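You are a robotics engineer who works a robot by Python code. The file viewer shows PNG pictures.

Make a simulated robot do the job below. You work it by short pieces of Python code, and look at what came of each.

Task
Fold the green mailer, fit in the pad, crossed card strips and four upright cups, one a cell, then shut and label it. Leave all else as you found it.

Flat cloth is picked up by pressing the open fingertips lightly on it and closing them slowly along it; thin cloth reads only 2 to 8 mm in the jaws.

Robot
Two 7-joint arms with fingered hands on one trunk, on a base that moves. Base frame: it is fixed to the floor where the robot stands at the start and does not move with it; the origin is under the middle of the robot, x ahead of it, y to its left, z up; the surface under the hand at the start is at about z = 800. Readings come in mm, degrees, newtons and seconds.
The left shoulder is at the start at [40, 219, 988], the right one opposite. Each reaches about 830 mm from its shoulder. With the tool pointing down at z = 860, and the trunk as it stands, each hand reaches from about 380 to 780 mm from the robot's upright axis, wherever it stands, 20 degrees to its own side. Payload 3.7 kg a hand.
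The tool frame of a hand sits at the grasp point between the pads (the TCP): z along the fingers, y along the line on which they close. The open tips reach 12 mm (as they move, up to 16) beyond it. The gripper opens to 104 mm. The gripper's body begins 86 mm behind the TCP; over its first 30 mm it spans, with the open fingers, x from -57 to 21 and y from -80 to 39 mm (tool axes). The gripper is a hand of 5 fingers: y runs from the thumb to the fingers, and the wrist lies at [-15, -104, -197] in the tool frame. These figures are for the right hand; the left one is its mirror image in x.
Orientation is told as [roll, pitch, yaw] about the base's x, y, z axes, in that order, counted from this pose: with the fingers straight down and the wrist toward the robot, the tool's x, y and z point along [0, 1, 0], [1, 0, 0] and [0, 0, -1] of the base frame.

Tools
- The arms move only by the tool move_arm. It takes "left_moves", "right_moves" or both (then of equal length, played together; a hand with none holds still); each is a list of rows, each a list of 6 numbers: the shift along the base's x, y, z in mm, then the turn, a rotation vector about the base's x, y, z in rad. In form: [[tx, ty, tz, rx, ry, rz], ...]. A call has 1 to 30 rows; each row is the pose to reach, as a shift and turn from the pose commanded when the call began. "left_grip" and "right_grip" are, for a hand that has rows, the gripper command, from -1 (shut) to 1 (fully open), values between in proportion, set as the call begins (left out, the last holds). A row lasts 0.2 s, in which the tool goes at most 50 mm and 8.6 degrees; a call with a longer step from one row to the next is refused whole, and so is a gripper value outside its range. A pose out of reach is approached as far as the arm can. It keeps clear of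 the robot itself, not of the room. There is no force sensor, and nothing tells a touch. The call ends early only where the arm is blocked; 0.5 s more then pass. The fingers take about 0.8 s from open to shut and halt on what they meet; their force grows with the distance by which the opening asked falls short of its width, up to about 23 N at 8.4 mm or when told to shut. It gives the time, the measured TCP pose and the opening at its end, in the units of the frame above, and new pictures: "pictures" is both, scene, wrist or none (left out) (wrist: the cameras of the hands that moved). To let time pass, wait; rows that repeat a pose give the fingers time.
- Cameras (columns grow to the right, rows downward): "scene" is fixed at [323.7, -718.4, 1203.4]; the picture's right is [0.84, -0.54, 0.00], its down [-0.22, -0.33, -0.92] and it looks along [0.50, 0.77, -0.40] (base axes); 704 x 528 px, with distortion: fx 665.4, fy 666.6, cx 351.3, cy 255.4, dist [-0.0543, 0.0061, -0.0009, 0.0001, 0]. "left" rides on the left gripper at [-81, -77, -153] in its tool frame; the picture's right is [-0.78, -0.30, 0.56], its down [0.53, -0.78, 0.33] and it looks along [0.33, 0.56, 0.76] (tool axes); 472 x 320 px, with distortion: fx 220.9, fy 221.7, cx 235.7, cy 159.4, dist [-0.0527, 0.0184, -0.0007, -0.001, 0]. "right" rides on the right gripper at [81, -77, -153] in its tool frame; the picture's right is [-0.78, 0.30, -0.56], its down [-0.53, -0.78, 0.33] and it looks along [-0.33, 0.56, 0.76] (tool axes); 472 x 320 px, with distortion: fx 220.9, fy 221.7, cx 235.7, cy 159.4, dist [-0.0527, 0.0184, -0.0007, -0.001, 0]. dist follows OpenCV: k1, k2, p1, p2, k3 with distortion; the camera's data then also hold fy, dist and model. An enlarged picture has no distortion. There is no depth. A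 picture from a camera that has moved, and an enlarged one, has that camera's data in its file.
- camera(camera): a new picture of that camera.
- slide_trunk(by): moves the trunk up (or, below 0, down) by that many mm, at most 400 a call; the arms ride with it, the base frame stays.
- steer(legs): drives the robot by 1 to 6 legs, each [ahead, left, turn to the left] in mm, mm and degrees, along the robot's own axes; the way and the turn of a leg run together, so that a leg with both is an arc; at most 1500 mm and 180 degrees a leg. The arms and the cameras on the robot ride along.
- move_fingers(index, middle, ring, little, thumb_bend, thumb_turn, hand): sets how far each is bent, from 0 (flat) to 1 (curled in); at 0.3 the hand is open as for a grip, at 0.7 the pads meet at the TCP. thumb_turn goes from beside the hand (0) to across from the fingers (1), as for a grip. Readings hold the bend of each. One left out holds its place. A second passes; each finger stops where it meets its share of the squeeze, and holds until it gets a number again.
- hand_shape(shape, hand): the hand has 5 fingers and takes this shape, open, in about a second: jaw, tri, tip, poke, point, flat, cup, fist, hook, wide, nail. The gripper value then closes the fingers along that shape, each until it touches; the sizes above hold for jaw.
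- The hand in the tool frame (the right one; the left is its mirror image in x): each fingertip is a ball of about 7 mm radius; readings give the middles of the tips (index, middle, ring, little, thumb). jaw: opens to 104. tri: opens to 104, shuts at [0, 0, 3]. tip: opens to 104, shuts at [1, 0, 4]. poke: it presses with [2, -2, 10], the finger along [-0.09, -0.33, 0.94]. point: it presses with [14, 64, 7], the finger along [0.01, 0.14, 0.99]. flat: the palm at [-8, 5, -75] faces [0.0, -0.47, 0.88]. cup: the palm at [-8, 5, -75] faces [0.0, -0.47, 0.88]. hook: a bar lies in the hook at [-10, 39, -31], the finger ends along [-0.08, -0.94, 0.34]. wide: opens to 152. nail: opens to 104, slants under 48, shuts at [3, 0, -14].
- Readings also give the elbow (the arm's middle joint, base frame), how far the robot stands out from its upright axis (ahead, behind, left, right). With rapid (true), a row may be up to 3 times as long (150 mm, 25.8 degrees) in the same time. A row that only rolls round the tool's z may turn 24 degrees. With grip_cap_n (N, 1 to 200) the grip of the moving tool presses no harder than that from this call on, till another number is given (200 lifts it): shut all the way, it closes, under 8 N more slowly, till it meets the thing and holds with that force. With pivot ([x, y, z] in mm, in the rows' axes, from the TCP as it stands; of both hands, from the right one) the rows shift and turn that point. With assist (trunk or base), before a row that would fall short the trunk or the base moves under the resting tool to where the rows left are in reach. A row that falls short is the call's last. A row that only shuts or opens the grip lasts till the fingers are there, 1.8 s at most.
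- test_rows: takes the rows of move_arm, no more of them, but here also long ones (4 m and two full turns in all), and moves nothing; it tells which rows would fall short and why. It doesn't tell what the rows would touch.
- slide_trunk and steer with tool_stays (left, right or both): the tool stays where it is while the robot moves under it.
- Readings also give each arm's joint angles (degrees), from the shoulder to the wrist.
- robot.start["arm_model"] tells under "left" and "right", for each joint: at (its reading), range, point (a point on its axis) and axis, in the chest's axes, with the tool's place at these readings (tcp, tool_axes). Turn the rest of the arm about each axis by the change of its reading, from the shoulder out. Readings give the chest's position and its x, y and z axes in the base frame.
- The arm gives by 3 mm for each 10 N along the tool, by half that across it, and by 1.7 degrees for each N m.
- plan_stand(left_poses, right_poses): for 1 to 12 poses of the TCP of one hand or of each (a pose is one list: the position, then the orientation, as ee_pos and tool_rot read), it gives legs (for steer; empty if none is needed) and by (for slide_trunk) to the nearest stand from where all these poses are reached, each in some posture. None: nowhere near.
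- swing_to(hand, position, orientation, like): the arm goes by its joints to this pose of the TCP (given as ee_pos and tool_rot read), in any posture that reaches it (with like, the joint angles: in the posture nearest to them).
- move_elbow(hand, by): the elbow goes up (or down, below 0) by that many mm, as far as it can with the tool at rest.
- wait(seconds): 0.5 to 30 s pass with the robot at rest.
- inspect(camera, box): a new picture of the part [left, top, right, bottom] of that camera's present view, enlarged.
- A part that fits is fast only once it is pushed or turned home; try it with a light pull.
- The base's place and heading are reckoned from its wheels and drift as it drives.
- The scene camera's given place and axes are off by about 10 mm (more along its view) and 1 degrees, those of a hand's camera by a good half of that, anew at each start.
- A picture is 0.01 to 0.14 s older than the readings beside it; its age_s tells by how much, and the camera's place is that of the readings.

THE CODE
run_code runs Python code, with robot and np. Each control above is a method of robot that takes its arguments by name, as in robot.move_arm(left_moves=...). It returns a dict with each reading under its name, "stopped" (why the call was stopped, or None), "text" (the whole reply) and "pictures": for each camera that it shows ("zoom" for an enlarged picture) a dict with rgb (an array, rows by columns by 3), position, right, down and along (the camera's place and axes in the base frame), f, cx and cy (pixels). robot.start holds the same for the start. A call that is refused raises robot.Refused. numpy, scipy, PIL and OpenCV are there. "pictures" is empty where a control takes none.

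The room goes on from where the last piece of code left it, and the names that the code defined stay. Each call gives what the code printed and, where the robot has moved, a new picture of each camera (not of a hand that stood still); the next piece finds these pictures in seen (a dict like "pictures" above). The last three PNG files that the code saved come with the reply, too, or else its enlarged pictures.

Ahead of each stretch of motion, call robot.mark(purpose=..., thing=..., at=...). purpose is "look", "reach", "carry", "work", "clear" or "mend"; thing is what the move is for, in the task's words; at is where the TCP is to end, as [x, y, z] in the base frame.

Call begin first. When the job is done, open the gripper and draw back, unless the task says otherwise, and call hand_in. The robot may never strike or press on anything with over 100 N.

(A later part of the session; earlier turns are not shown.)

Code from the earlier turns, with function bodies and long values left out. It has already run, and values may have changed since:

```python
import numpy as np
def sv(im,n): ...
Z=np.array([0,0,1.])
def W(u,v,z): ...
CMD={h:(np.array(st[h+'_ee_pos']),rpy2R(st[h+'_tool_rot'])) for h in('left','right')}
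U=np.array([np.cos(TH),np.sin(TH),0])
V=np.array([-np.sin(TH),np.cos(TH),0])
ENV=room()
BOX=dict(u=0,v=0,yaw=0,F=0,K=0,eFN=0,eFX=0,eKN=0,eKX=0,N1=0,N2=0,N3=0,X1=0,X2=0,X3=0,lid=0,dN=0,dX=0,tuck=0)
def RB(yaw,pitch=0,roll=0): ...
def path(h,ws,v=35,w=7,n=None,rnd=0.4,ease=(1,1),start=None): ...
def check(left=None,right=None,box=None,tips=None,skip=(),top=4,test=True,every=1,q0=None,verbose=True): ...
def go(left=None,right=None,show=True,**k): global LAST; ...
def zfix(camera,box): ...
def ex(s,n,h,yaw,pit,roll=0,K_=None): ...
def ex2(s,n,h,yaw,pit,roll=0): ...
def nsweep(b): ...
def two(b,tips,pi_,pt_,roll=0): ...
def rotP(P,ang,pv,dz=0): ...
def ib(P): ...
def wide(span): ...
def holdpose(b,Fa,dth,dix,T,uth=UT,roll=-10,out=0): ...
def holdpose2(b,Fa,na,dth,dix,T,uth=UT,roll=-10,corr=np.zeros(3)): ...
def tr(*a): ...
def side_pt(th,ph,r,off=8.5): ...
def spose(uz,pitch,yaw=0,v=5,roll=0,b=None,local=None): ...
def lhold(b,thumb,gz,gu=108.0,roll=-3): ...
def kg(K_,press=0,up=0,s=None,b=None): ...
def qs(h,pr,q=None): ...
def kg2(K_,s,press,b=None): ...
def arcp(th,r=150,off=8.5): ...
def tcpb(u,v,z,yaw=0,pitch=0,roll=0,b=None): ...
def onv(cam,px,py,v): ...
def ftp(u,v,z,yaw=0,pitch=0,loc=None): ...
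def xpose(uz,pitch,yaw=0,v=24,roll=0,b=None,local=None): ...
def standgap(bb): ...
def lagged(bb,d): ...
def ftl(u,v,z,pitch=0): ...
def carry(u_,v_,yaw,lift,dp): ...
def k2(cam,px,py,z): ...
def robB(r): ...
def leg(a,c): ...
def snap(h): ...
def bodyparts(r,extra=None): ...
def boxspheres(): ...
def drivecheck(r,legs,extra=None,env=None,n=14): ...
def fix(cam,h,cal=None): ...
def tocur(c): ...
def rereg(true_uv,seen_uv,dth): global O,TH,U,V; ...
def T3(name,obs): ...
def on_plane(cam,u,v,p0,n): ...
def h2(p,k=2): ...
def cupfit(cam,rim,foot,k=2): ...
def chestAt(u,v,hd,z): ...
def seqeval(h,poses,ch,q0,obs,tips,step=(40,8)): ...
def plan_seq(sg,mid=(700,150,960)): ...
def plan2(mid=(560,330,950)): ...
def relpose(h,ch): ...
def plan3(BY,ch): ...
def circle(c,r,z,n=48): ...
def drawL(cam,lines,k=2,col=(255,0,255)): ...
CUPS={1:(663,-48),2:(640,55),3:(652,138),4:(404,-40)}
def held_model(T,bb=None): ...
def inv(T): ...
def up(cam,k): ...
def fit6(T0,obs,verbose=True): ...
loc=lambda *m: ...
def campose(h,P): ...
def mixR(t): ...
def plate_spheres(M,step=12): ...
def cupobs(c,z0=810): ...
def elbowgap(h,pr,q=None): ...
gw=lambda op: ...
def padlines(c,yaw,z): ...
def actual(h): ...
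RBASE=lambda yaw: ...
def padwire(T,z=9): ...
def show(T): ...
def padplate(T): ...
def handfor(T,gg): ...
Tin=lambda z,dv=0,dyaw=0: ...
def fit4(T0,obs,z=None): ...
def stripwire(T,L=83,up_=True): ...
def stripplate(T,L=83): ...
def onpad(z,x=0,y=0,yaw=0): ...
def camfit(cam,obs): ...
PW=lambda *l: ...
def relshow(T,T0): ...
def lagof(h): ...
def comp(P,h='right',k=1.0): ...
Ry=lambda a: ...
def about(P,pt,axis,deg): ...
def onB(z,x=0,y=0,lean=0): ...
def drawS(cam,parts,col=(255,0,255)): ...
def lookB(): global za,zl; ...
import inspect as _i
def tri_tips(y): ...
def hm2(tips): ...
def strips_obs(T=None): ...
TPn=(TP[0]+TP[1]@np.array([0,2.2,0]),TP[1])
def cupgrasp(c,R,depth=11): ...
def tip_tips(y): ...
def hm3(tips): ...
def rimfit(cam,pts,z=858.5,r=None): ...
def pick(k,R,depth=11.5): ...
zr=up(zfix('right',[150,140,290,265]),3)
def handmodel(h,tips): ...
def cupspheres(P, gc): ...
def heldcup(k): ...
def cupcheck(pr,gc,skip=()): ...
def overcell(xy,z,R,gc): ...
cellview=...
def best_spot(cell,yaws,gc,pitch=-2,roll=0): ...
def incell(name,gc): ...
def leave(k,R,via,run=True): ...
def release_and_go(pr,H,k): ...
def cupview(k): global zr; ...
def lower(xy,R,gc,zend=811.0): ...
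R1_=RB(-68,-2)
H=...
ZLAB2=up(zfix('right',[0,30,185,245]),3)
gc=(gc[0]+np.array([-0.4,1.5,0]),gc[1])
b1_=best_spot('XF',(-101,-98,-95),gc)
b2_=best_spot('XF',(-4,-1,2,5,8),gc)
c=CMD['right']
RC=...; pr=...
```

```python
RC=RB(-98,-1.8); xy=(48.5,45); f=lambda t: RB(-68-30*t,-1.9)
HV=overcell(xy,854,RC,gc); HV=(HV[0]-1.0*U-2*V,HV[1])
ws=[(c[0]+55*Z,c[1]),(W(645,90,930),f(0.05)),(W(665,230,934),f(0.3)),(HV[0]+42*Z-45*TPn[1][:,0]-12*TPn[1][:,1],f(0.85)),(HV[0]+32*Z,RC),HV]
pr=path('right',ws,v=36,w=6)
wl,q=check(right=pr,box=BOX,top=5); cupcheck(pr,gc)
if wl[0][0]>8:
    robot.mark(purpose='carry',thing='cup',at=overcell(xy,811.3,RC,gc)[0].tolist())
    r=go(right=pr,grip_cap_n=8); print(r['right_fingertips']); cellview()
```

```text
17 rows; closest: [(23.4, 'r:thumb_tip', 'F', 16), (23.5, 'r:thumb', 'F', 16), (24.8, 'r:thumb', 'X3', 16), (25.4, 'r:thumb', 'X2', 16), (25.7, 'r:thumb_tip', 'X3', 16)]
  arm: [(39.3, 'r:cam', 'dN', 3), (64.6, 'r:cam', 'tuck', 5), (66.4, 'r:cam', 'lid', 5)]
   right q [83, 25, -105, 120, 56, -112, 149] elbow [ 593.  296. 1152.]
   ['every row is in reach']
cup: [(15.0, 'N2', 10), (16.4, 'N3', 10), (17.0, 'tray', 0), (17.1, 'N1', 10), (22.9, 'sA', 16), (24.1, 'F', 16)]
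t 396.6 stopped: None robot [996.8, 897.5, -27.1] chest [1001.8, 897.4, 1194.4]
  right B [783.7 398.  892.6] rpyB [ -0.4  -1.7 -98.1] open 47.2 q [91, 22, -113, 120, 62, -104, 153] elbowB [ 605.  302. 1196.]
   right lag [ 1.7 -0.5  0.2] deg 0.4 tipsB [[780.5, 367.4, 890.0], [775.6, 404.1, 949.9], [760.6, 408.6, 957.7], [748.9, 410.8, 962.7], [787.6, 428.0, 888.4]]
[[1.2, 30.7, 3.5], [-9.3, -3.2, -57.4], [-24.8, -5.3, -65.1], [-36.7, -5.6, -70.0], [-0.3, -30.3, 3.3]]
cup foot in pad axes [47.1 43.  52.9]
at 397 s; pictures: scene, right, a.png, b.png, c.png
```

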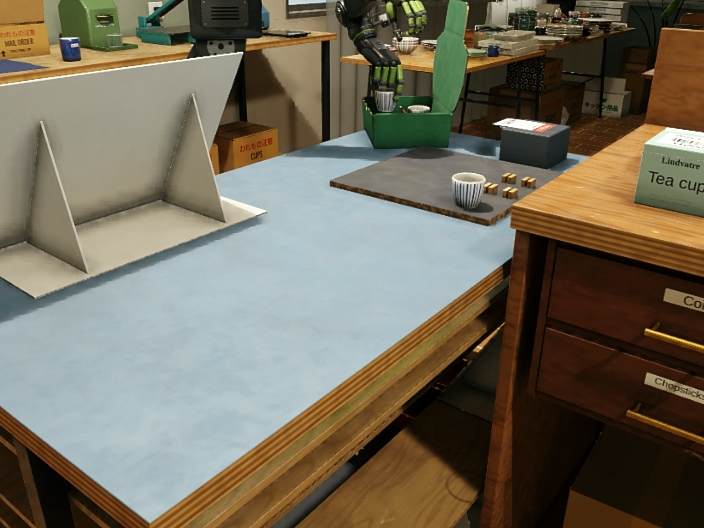

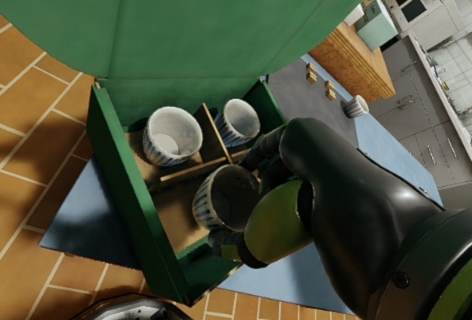

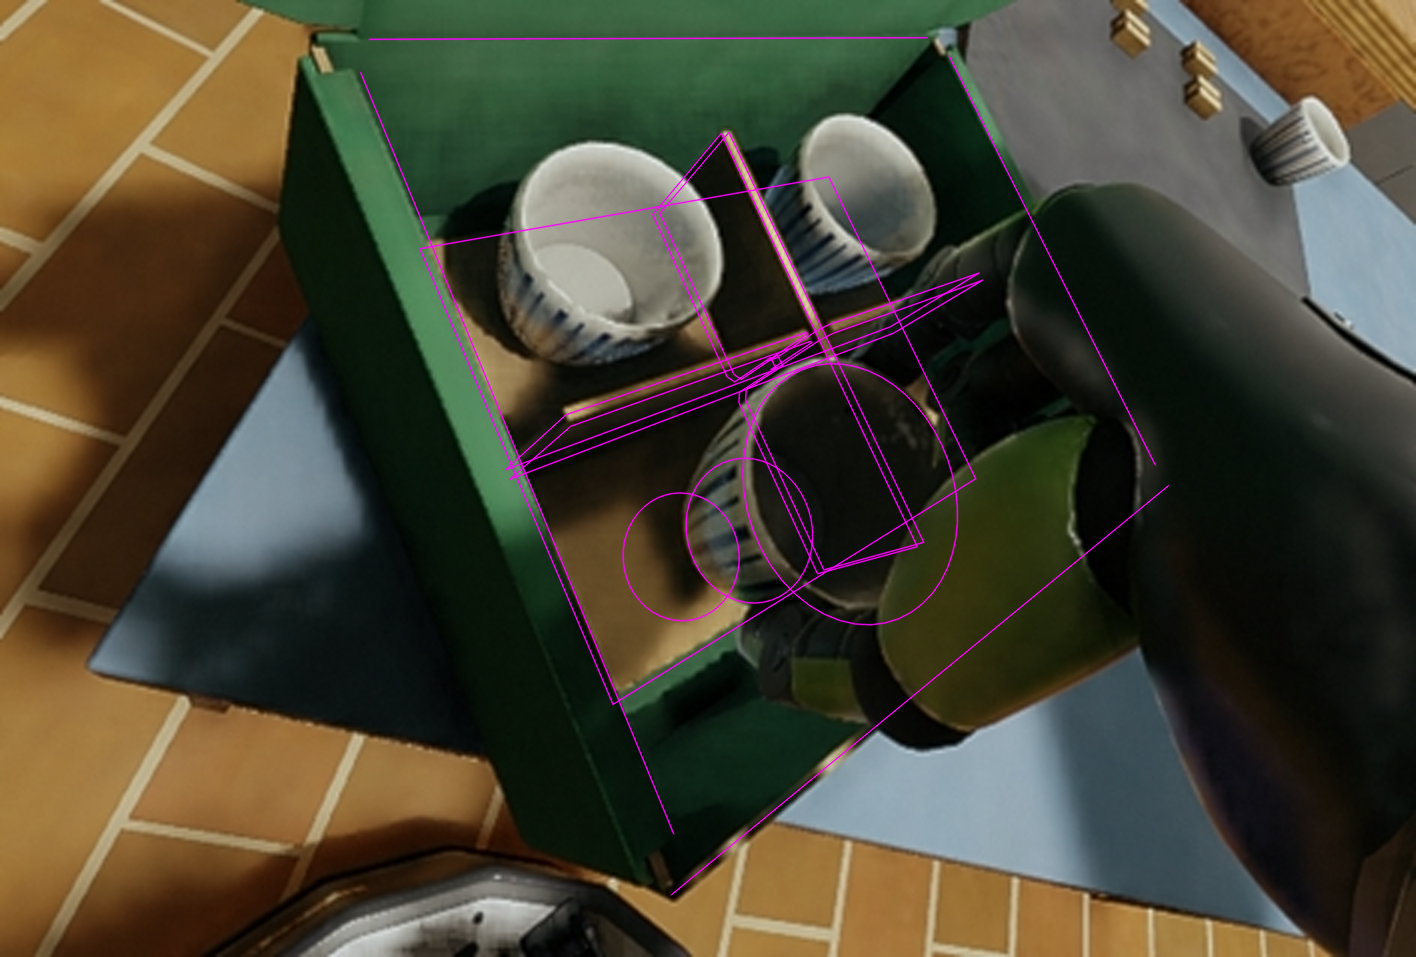

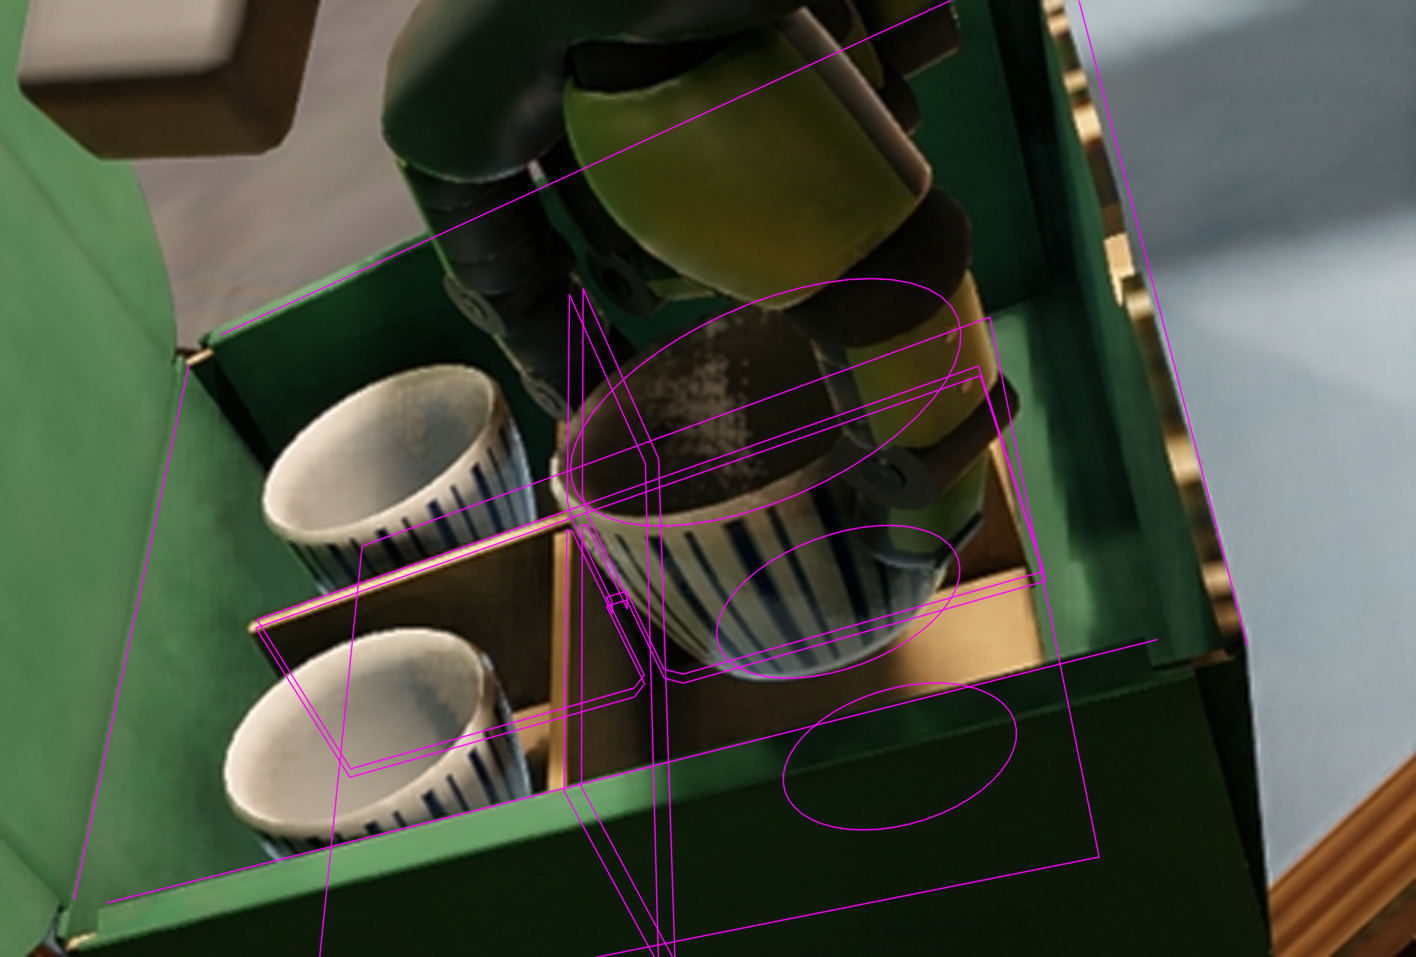

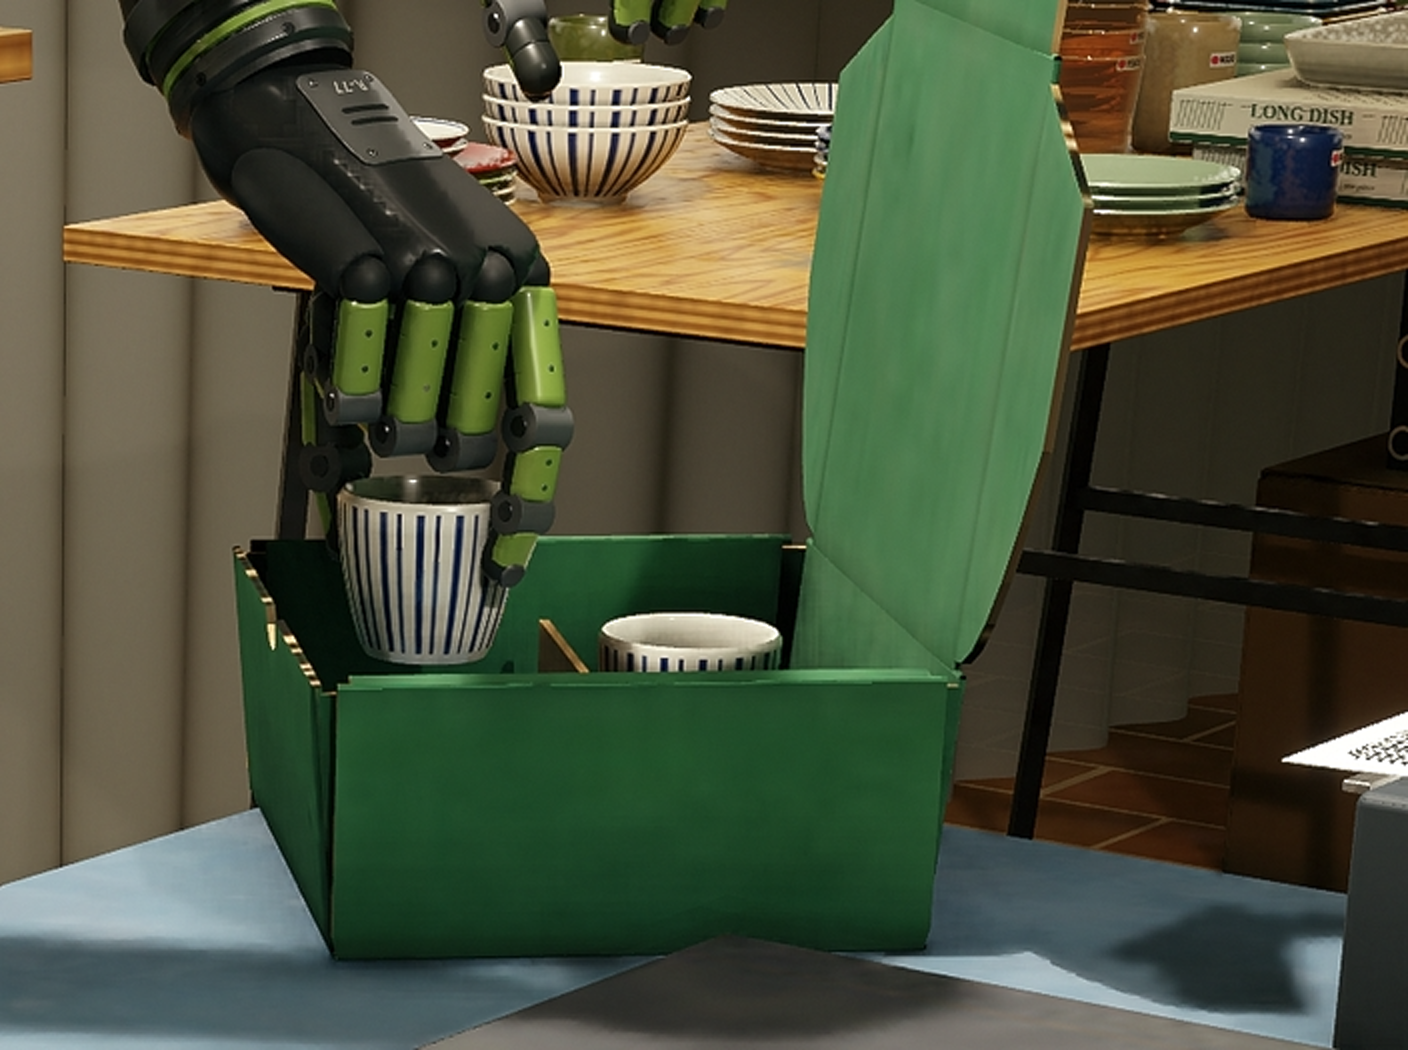

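```python
Gc=lower((48,41.8),RC,gc,810.8)
incell('XF',gc)
R4_=RB(-98,-2)
pr,H=leave(4,R4_,[(W(725,340,918),RB(-96,-2)),(W(600,200,918),RB(-96,-2)),(W(440,0,908),R4_)]); qs('right',pr[::3])
```

```text
t 397.9 stopped: None robot [996.8, 897.5, -27.1] chest [1001.0, 897.1, 1189.9]
  right B [784.7 400.6 848.8] rpyB [  0.3  -1.7 -98.1] open 47.2 q [88, 21, -118, 117, 57, -101, 155] elbowB [ 613.  306. 1168.]
   right lag [1.2 2.3 1.3] deg 0.3 tipsB [[780.7, 368.8, 845.8], [775.9, 406.8, 906.0], [760.9, 411.3, 913.6], [749.1, 413.5, 918.4], [790.1, 430.8, 845.4]]
[[0.5, 32.0, 4.0], [-9.3, -3.2, -57.4], [-24.8, -5.3, -65.1], [-36.7, -5.6, -70.0], [1.0, -30.7, 2.5]]
cup foot in pad axes [50.  43.8  9.1]
20 rows; closest: [(2.8, 'r:thumb_tip', 'cupXF', 0), (4.4, 'r:index_tip', 'cupXF', 0), (6.9, 'r:thumb', 'cupXF', 0), (8.1, 'r:thumb', 'X3', 0), (8.4, 'r:index', 'cupXF', 0), (9.6, 'r:thumb', 'X2', 0), (10.5, 'r:index_tip', 'sB', 0), (11.1, 'r:index', 'sB', 0)]
  arm: [(89.6, 'r:cam', 'dN', 11), (89.8, 'l:index', 'r:cam', 1), (94.5, 'l:index_tip', 'r:cam', 0)]
   right q [107, 81, -132, 68, 68, -40, 58] elbow [ 294.  322. 1196.]
   ['every row is in reach']
[(355, 1178), (355, 1198), (339, 1211), (317, 1218), (291, 1223), (260, 1224), (227, 1224), (196, 1221), (169, 1216), (147, 1210), (130, 1203), (119, 1197), (113, 1193), (109, 1190), (108, 1188), (108, 1189), (111, 1191), (114, 1193), (117, 1195), (119, 1196)]
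[89, 21, -117, 118, 58, -102, 154] [45.1 41.9 66.2] 350.0 0
[98, 36, -117, 128, 59, -100, 146] [-20.   39.2 116.9] 305.0 0
[104, 56, -125, 131, 50, -92, 131] [-122.2   30.5  119.6] 291.0 0
[110, 75, -130, 126, 43, -82, 111] [-224.2   19.4  118.7] 315.0 0
[113, 86, -131, 113, 43, -70, 92] [-325.8    5.2  115.6] 371.0 0
[113, 88, -131, 94, 50, -57, 76] [-427.2  -10.1  111.2] 444.0 0
[109, 82, -133, 71, 64, -42, 61] [-519.4  -21.7   98.6] 519.0 0
at 398 s; pictures: scene, right, a.png, b.png, c.png
```

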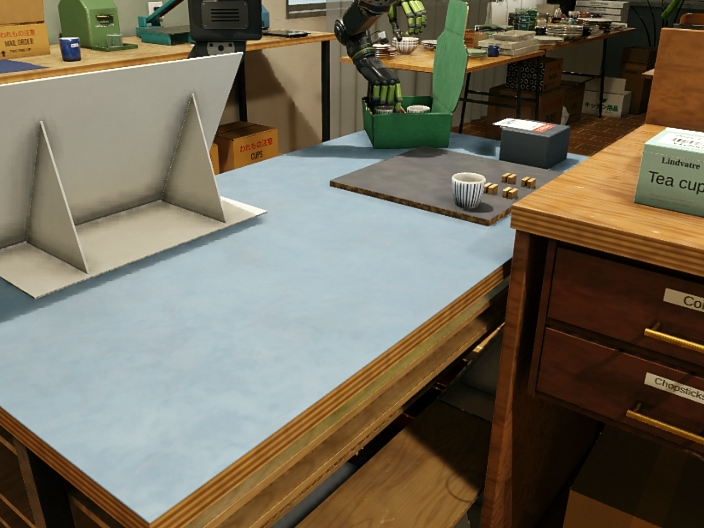

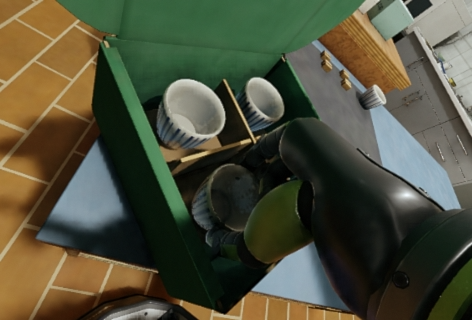

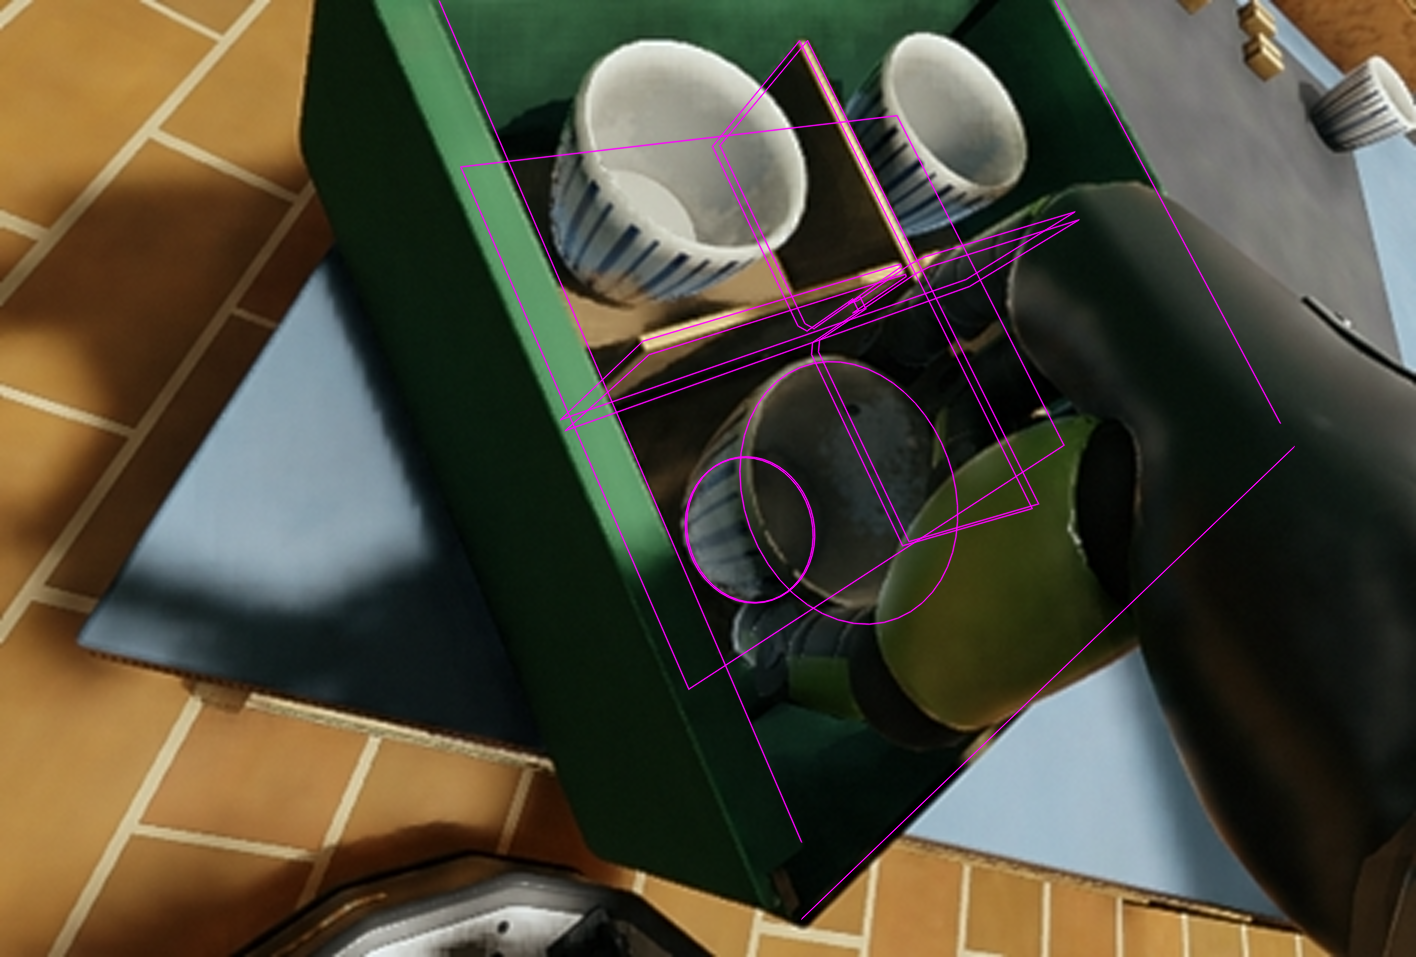

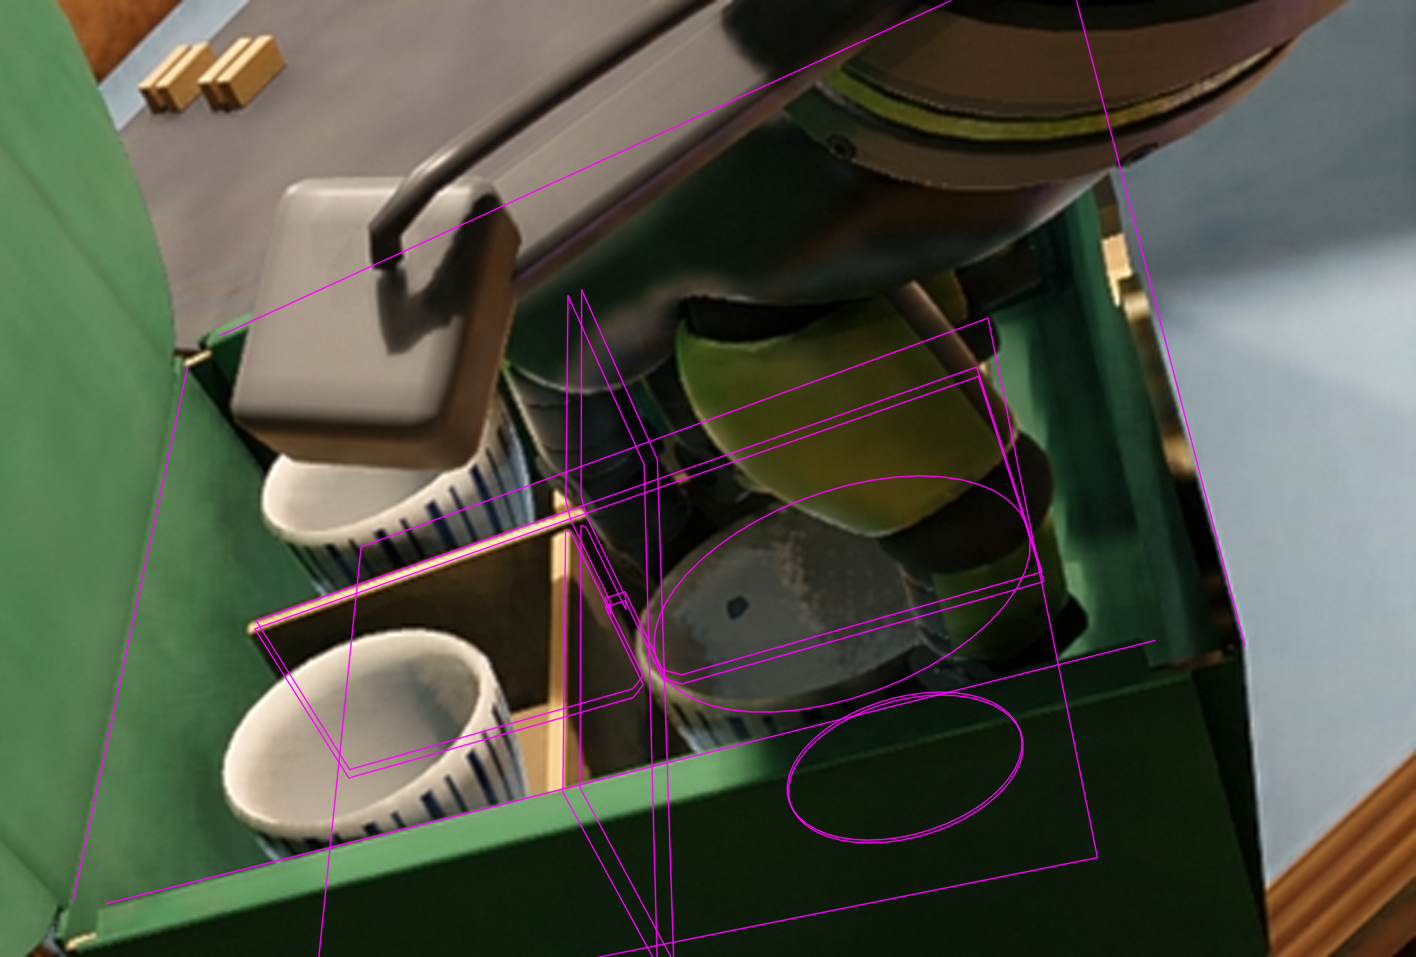

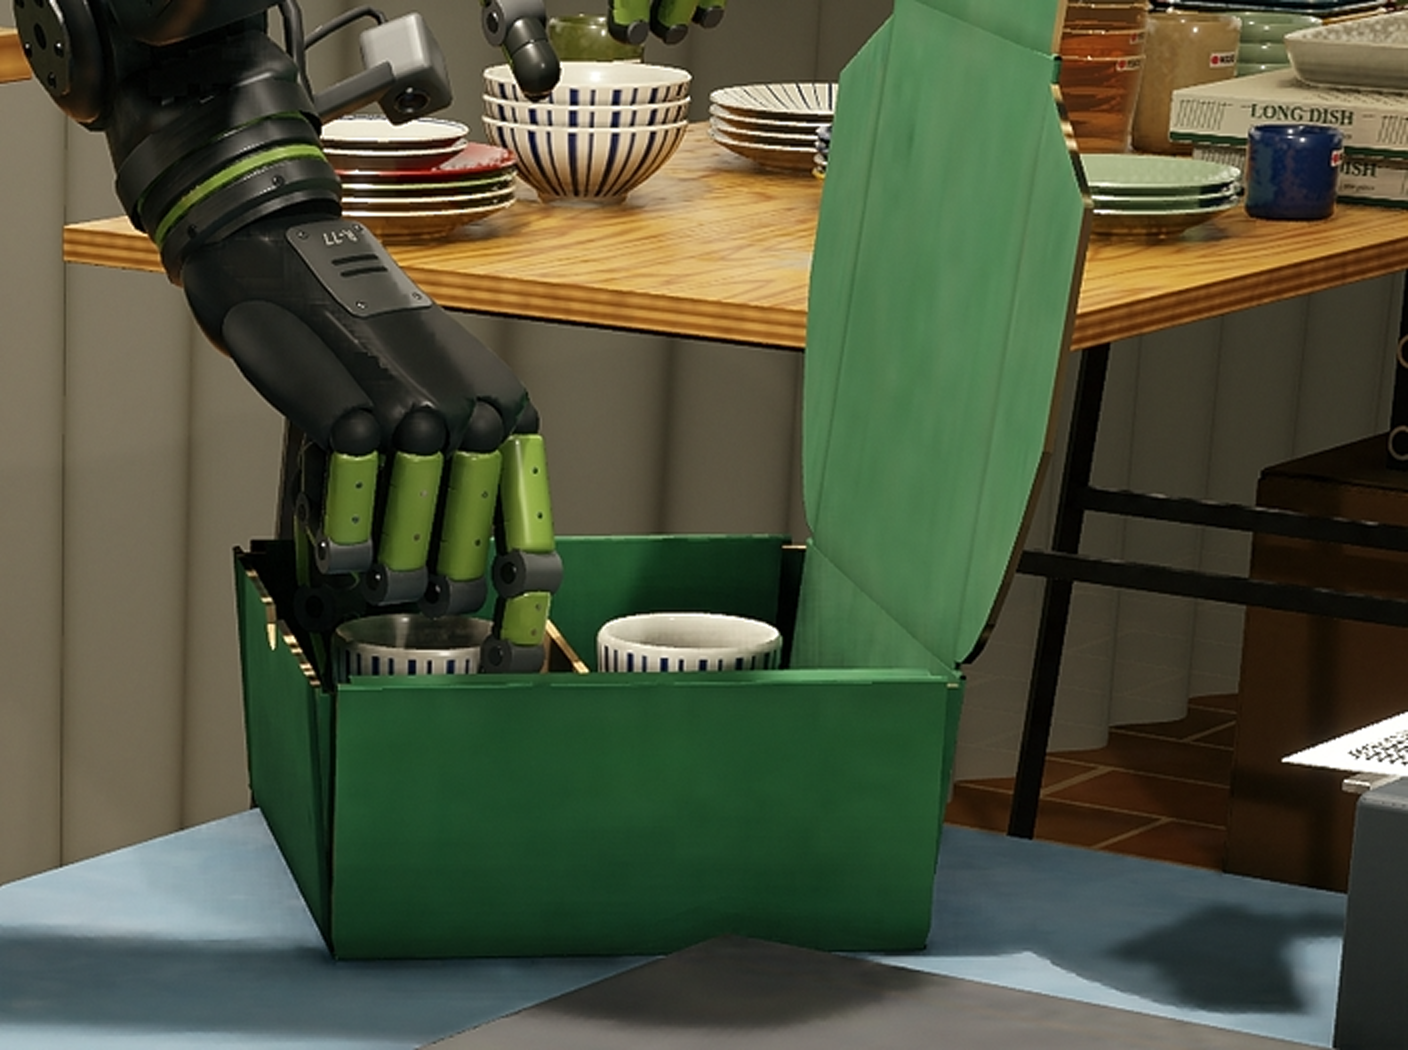

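```python
release_and_go(pr,H,4)
```

```text
t 399.2 stopped: None robot [996.8, 897.5, -27.1] chest [1001.0, 897.2, 1189.9]
  right B [785.3 400.9 849.3] rpyB [  0.4  -1.7 -98.1] open 67.5 q [88, 20, -118, 117, 57, -101, 155] elbowB [ 613.  306. 1168.]
   right lag [1.8 2.5 1.8] deg 0.3 tipsB [[780.1, 361.3, 846.4], [777.2, 407.6, 896.9], [761.3, 413.3, 907.5], [750.9, 415.9, 912.3], [791.8, 442.2, 845.4]]
span 81.69999999999999 [ 0.4 39.8  4.1] [  0.5 -41.9   2.7]
t 404.3 stopped: None robot [996.8, 897.5, -27.1] chest [999.4, 894.8, 1192.6]
  right B [403.4 -39.6 893.9] rpyB [ -0.2  -1.8 -97.8] open 67.9 q [94, 83, -116, 69, 64, -42, 57] elbowB [ 289.  325. 1190.]
   right lag [-0.6  0.3 -0.1] deg 0.3 tipsB [[398.3, -79.2, 891.1], [395.7, -32.9, 941.6], [380.5, -27.8, 950.1], [369.8, -24.1, 955.6], [409.6, 1.7, 889.9]]
at 404 s; pictures: scene, right, a.png, b.png
```

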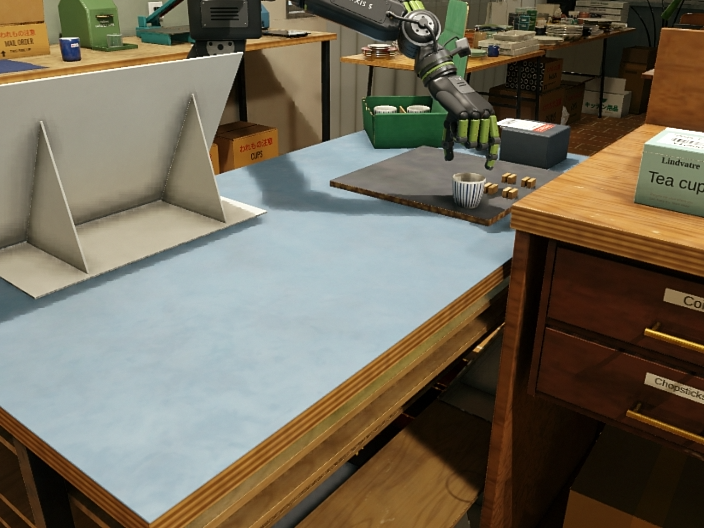

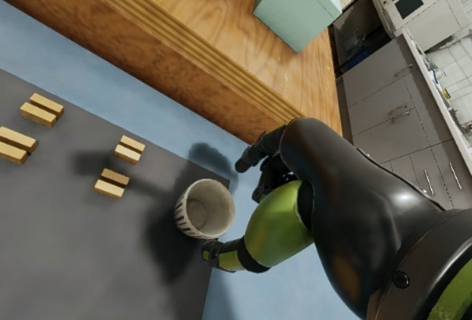

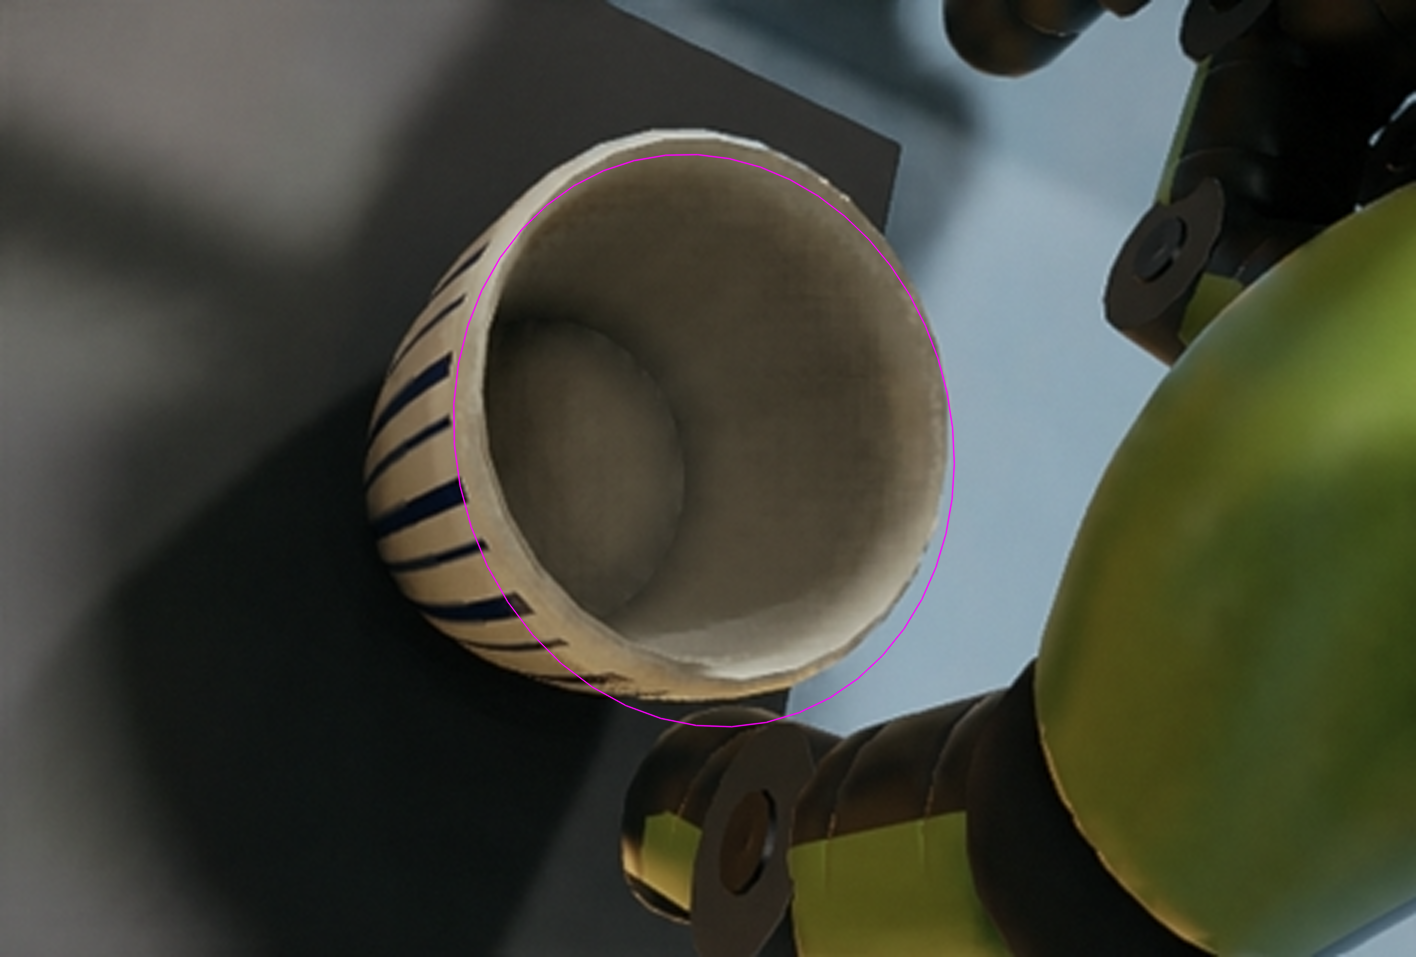

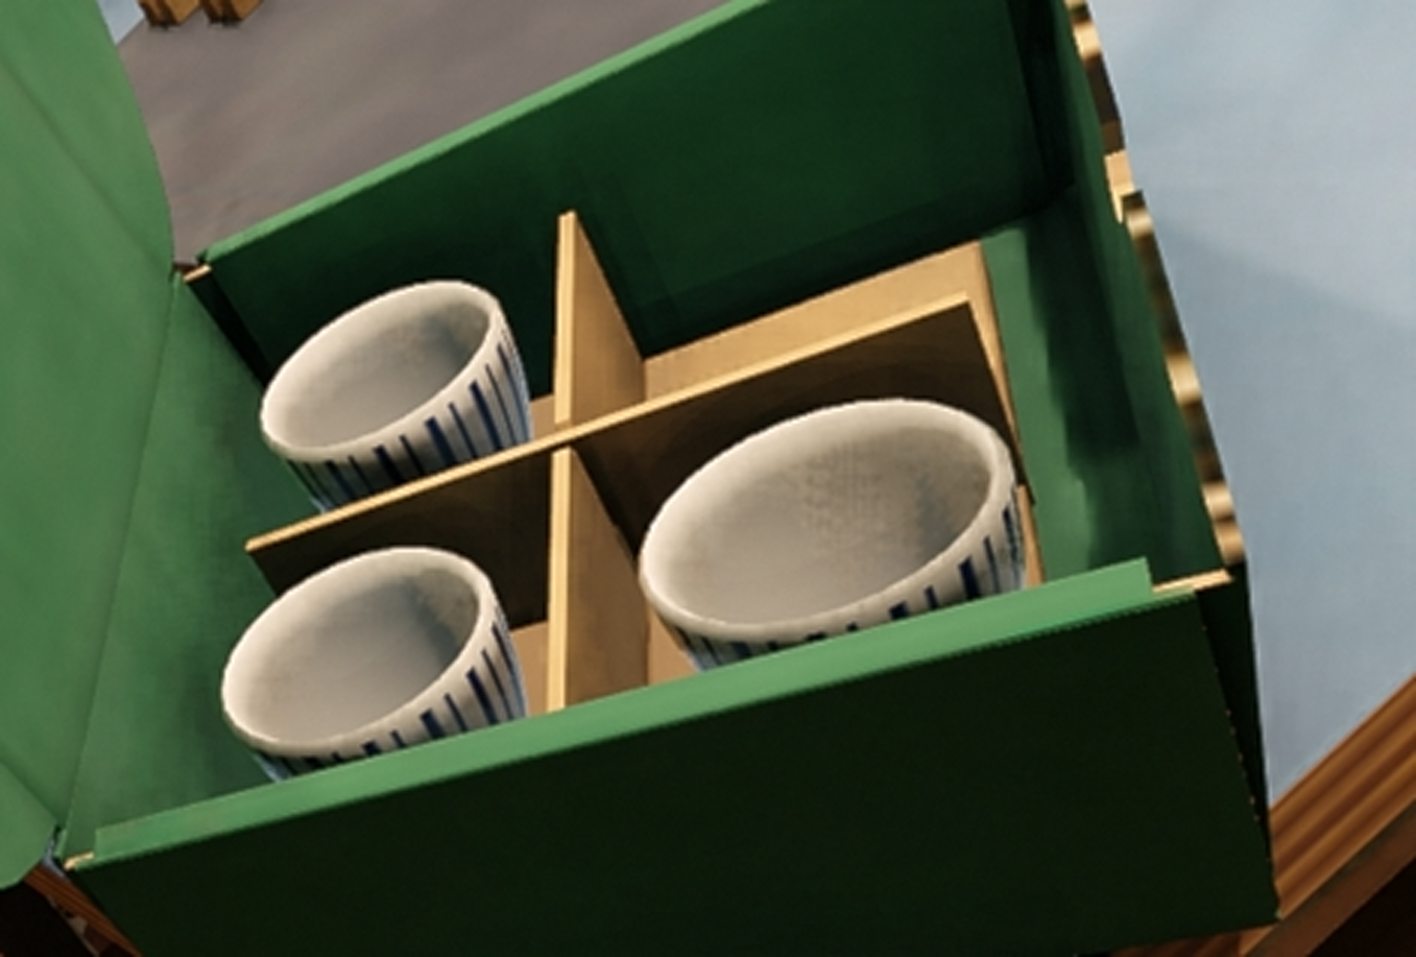

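```python
x_,e_=rimfit(zr,[(680,128),(765,146),(845,197),(915,290),(945,390),(945,480),(920,565),(870,632),(795,685),(520,198),(600,145),(453,420)]); print(x_,e_)
CUPS[4]=tuple(x_[:2]); ENV.pop('cup4',None)
_s=_i.getsource(pick).replace('grip_cap_n=10','grip_cap_n=8'); exec(_s)
r=pick(4,R4_,depth=12)
gc=heldcup(4); gc=(gc[0]+np.array([-0.4,1.5,0]),gc[1]); print(gc)
b1_=best_spot('NF',(-104,-101,-98,-95,-92),gc); b2_=best_spot('NF',(-7,-4,-1,2,5,8),gc)
c=CMD['right']
for b_ in (b1_,b2_):
    RC=RB(b_[1],-2); HV=overcell(b_[2:4],852,RC,gc); f=lambda t: RB(-98+(b_[1]+98)*t,-2)
    ws=[(c[0]+45*Z,c[1]),(W(500,90,925),f(0.3)),(HV[0]+46*Z-45*TPn[1][:,0]-12*TPn[1][:,1],f(0.9)),(HV[0]+32*Z,RC),HV]
    pr=path('right',ws,v=36,w=6)
    wl,q=check(right=pr,box=BOX,top=5); cupcheck(pr,gc); print(elbowgap('right',pr))
sv(up(zfix('right',[150,140,290,265]),3)['rgb'],'a.png')
```

```text
[405.23 -42.51  28.97] [ 0.13 -0.   -0.05  0.02 -0.06 -0.05  0.05 -0.15  0.25  0.13 -0.06 -0.2 ]
t 405.6 stopped: None robot [996.8, 897.5, -27.1] chest [999.6, 894.7, 1192.6]
  right B [406.1 -41.6 851.8] rpyB [  0.1  -2.1 -98.1] open 75.9 q [87, 79, -118, 64, 64, -35, 63] elbowB [ 302.  314. 1179.]
   right lag [0.2 1.1 0.7] deg 0.2 tipsB [[400.1, -85.9, 849.3], [398.2, -34.6, 899.4], [383.0, -29.4, 907.9], [372.3, -25.6, 913.3], [414.3, 2.8, 847.7]]
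off [0.6 1.  0.8] 5
t 407.5 stopped: None robot [996.8, 897.5, -27.1] chest [999.6, 894.8, 1192.6]
  right B [406.2 -41.4 851.9] rpyB [  0.1  -2.  -97.8] open 51.1 q [87, 79, -118, 65, 64, -35, 63] elbowB [ 302.  314. 1179.]
   right lag [0.3 1.3 0.8] deg 0.4 tipsB [[402.0, -74.1, 848.3], [397.4, -34.5, 905.6], [383.6, -28.1, 912.7], [371.6, -26.4, 918.6], [410.9, -8.5, 847.2]]
[[0.3, 32.8, 4.7], [-9.5, -3.8, -53.9], [-24.1, -8.0, -61.2], [-36.2, -7.9, -67.1], [0.2, -33.4, 3.5]] [0.5, 0.97, 0.99, 1.0, 0.51, 1.0]
(array([-0.21592009, -0.11893818, 41.86939039]), array([ 0.00174427,  0.0348995 , -0.9993893 ]))
(5.5, -95, -48, 47, [(5.5, 'ring', 'N3'), (5.6, 'thumb', 'sB'), (5.9, 'thumb', 'F'), (6.7, 'ring', 'N2')])
(5.3, -92, -48, 45, [(5.3, 'index', 'sA'), (5.3, 'ring', 'N3'), (6.0, 'thumb', 'F'), (6.5, 'ring', 'N2')])
(5.2, -92, -46, 45, [(5.2, 'thumb', 'sB'), (5.3, 'index', 'sA'), (6.0, 'thumb', 'F'), (7.2, 'ring', 'N3')])
(4.7, -95, -48, 45, [(4.7, 'thumb', 'sB'), (5.5, 'ring', 'N3'), (6.7, 'ring', 'N2'), (6.8, 'index', 'sA')])
(5.8, -1, -46, 43, [(5.8, 'index', 'sB'), (6.1, 'thumb', 'N3'), (6.3, 'index', 'sA'), (7.6, 'thumb', 'F')])
(5.6, -1, -46, 45, [(5.6, 'thumb', 'F'), (5.8, 'index', 'sB'), (6.1, 'thumb', 'N3'), (7.8, 'thumb', 'N2')])
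(4.8, -4, -44, 43, [(4.8, 'index', 'sA'), (5.3, 'index', 'sB'), (5.8, 'thumb', 'F'), (7.1, 'index_tip', 'sA')])
(4.8, -4, -46, 43, [(4.8, 'index', 'sA'), (5.8, 'thumb', 'F'), (7.1, 'index_tip', 'sA'), (7.2, 'index', 'sB')])
17 rows; closest: [(19.9, 'r:thumb_tip', 'F', 16), (20.0, 'r:index_tip', 'N3', 16), (20.6, 'r:thumb', 'F', 16), (21.0, 'r:index_tip', 'N2', 16), (21.4, 'r:index', 'N3', 16)]
  arm: [(100.3, 'r:cam', 'dN', 7), (101.1, 'r:cam', 'tuck', 9), (103.3, 'r:cam', 'lid', 9)]
   right q [87, 44, -111, 130, 48, -104, 139] elbow [ 490.  269. 1174.]
   ['every row is in reach']
cup: [(13.8, 'N2', 13), (15.3, 'N3', 13), (16.0, 'N1', 13), (17.2, 'tray', 0), (21.8, 'F', 16), (25.2, 'eFN', 14)]
[(112, 1182), (109, 1187), (106, 1188), (105, 1187), (105, 1187), (105, 1187), (106, 1188), (108, 1190), (114, 1192), (125, 1194), (142, 1197), (165, 1199), (194, 1200), (227, 1200), (259, 1193), (268, 1180), (267, 1174)]
20 rows; closest: [(19.4, 'r:thumb_tip', 'N3', 19), (19.8, 'r:thumb', 'N3', 19), (20.5, 'r:thumb', 'N2', 19), (20.5, 'r:thumb_tip', 'N2', 19), (22.4, 'r:thumb_tip', 'F', 19)]
  arm: [(97.3, 'r:fore', 'stand', 4), (103.9, 'r:upper', 'stand', 3), (276.0, 'l:index', 'r:palm', 18)]
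   right q [91, 74, -114, 125, 66, -33, 16] elbow [ 327.  300. 1186.]
   ['every row is in reach']
cup: [(13.2, 'N2', 16), (14.7, 'N3', 16), (15.8, 'N1', 16), (16.7, 'tray', 0), (20.9, 'sA', 19), (23.3, 'sB', 19)]
[(112, 1182), (107, 1187), (101, 1187), (98, 1185), (97, 1184), (98, 1183), (101, 1182), (103, 1182), (106, 1182), (107, 1183), (106, 1183), (105, 1184), (104, 1186), (105, 1187), (107, 1189), (112, 1191), (120, 1193), (129, 1193), (133, 1189), (133, 1186)]
at 408 s; pictures: scene, right, a.png
```

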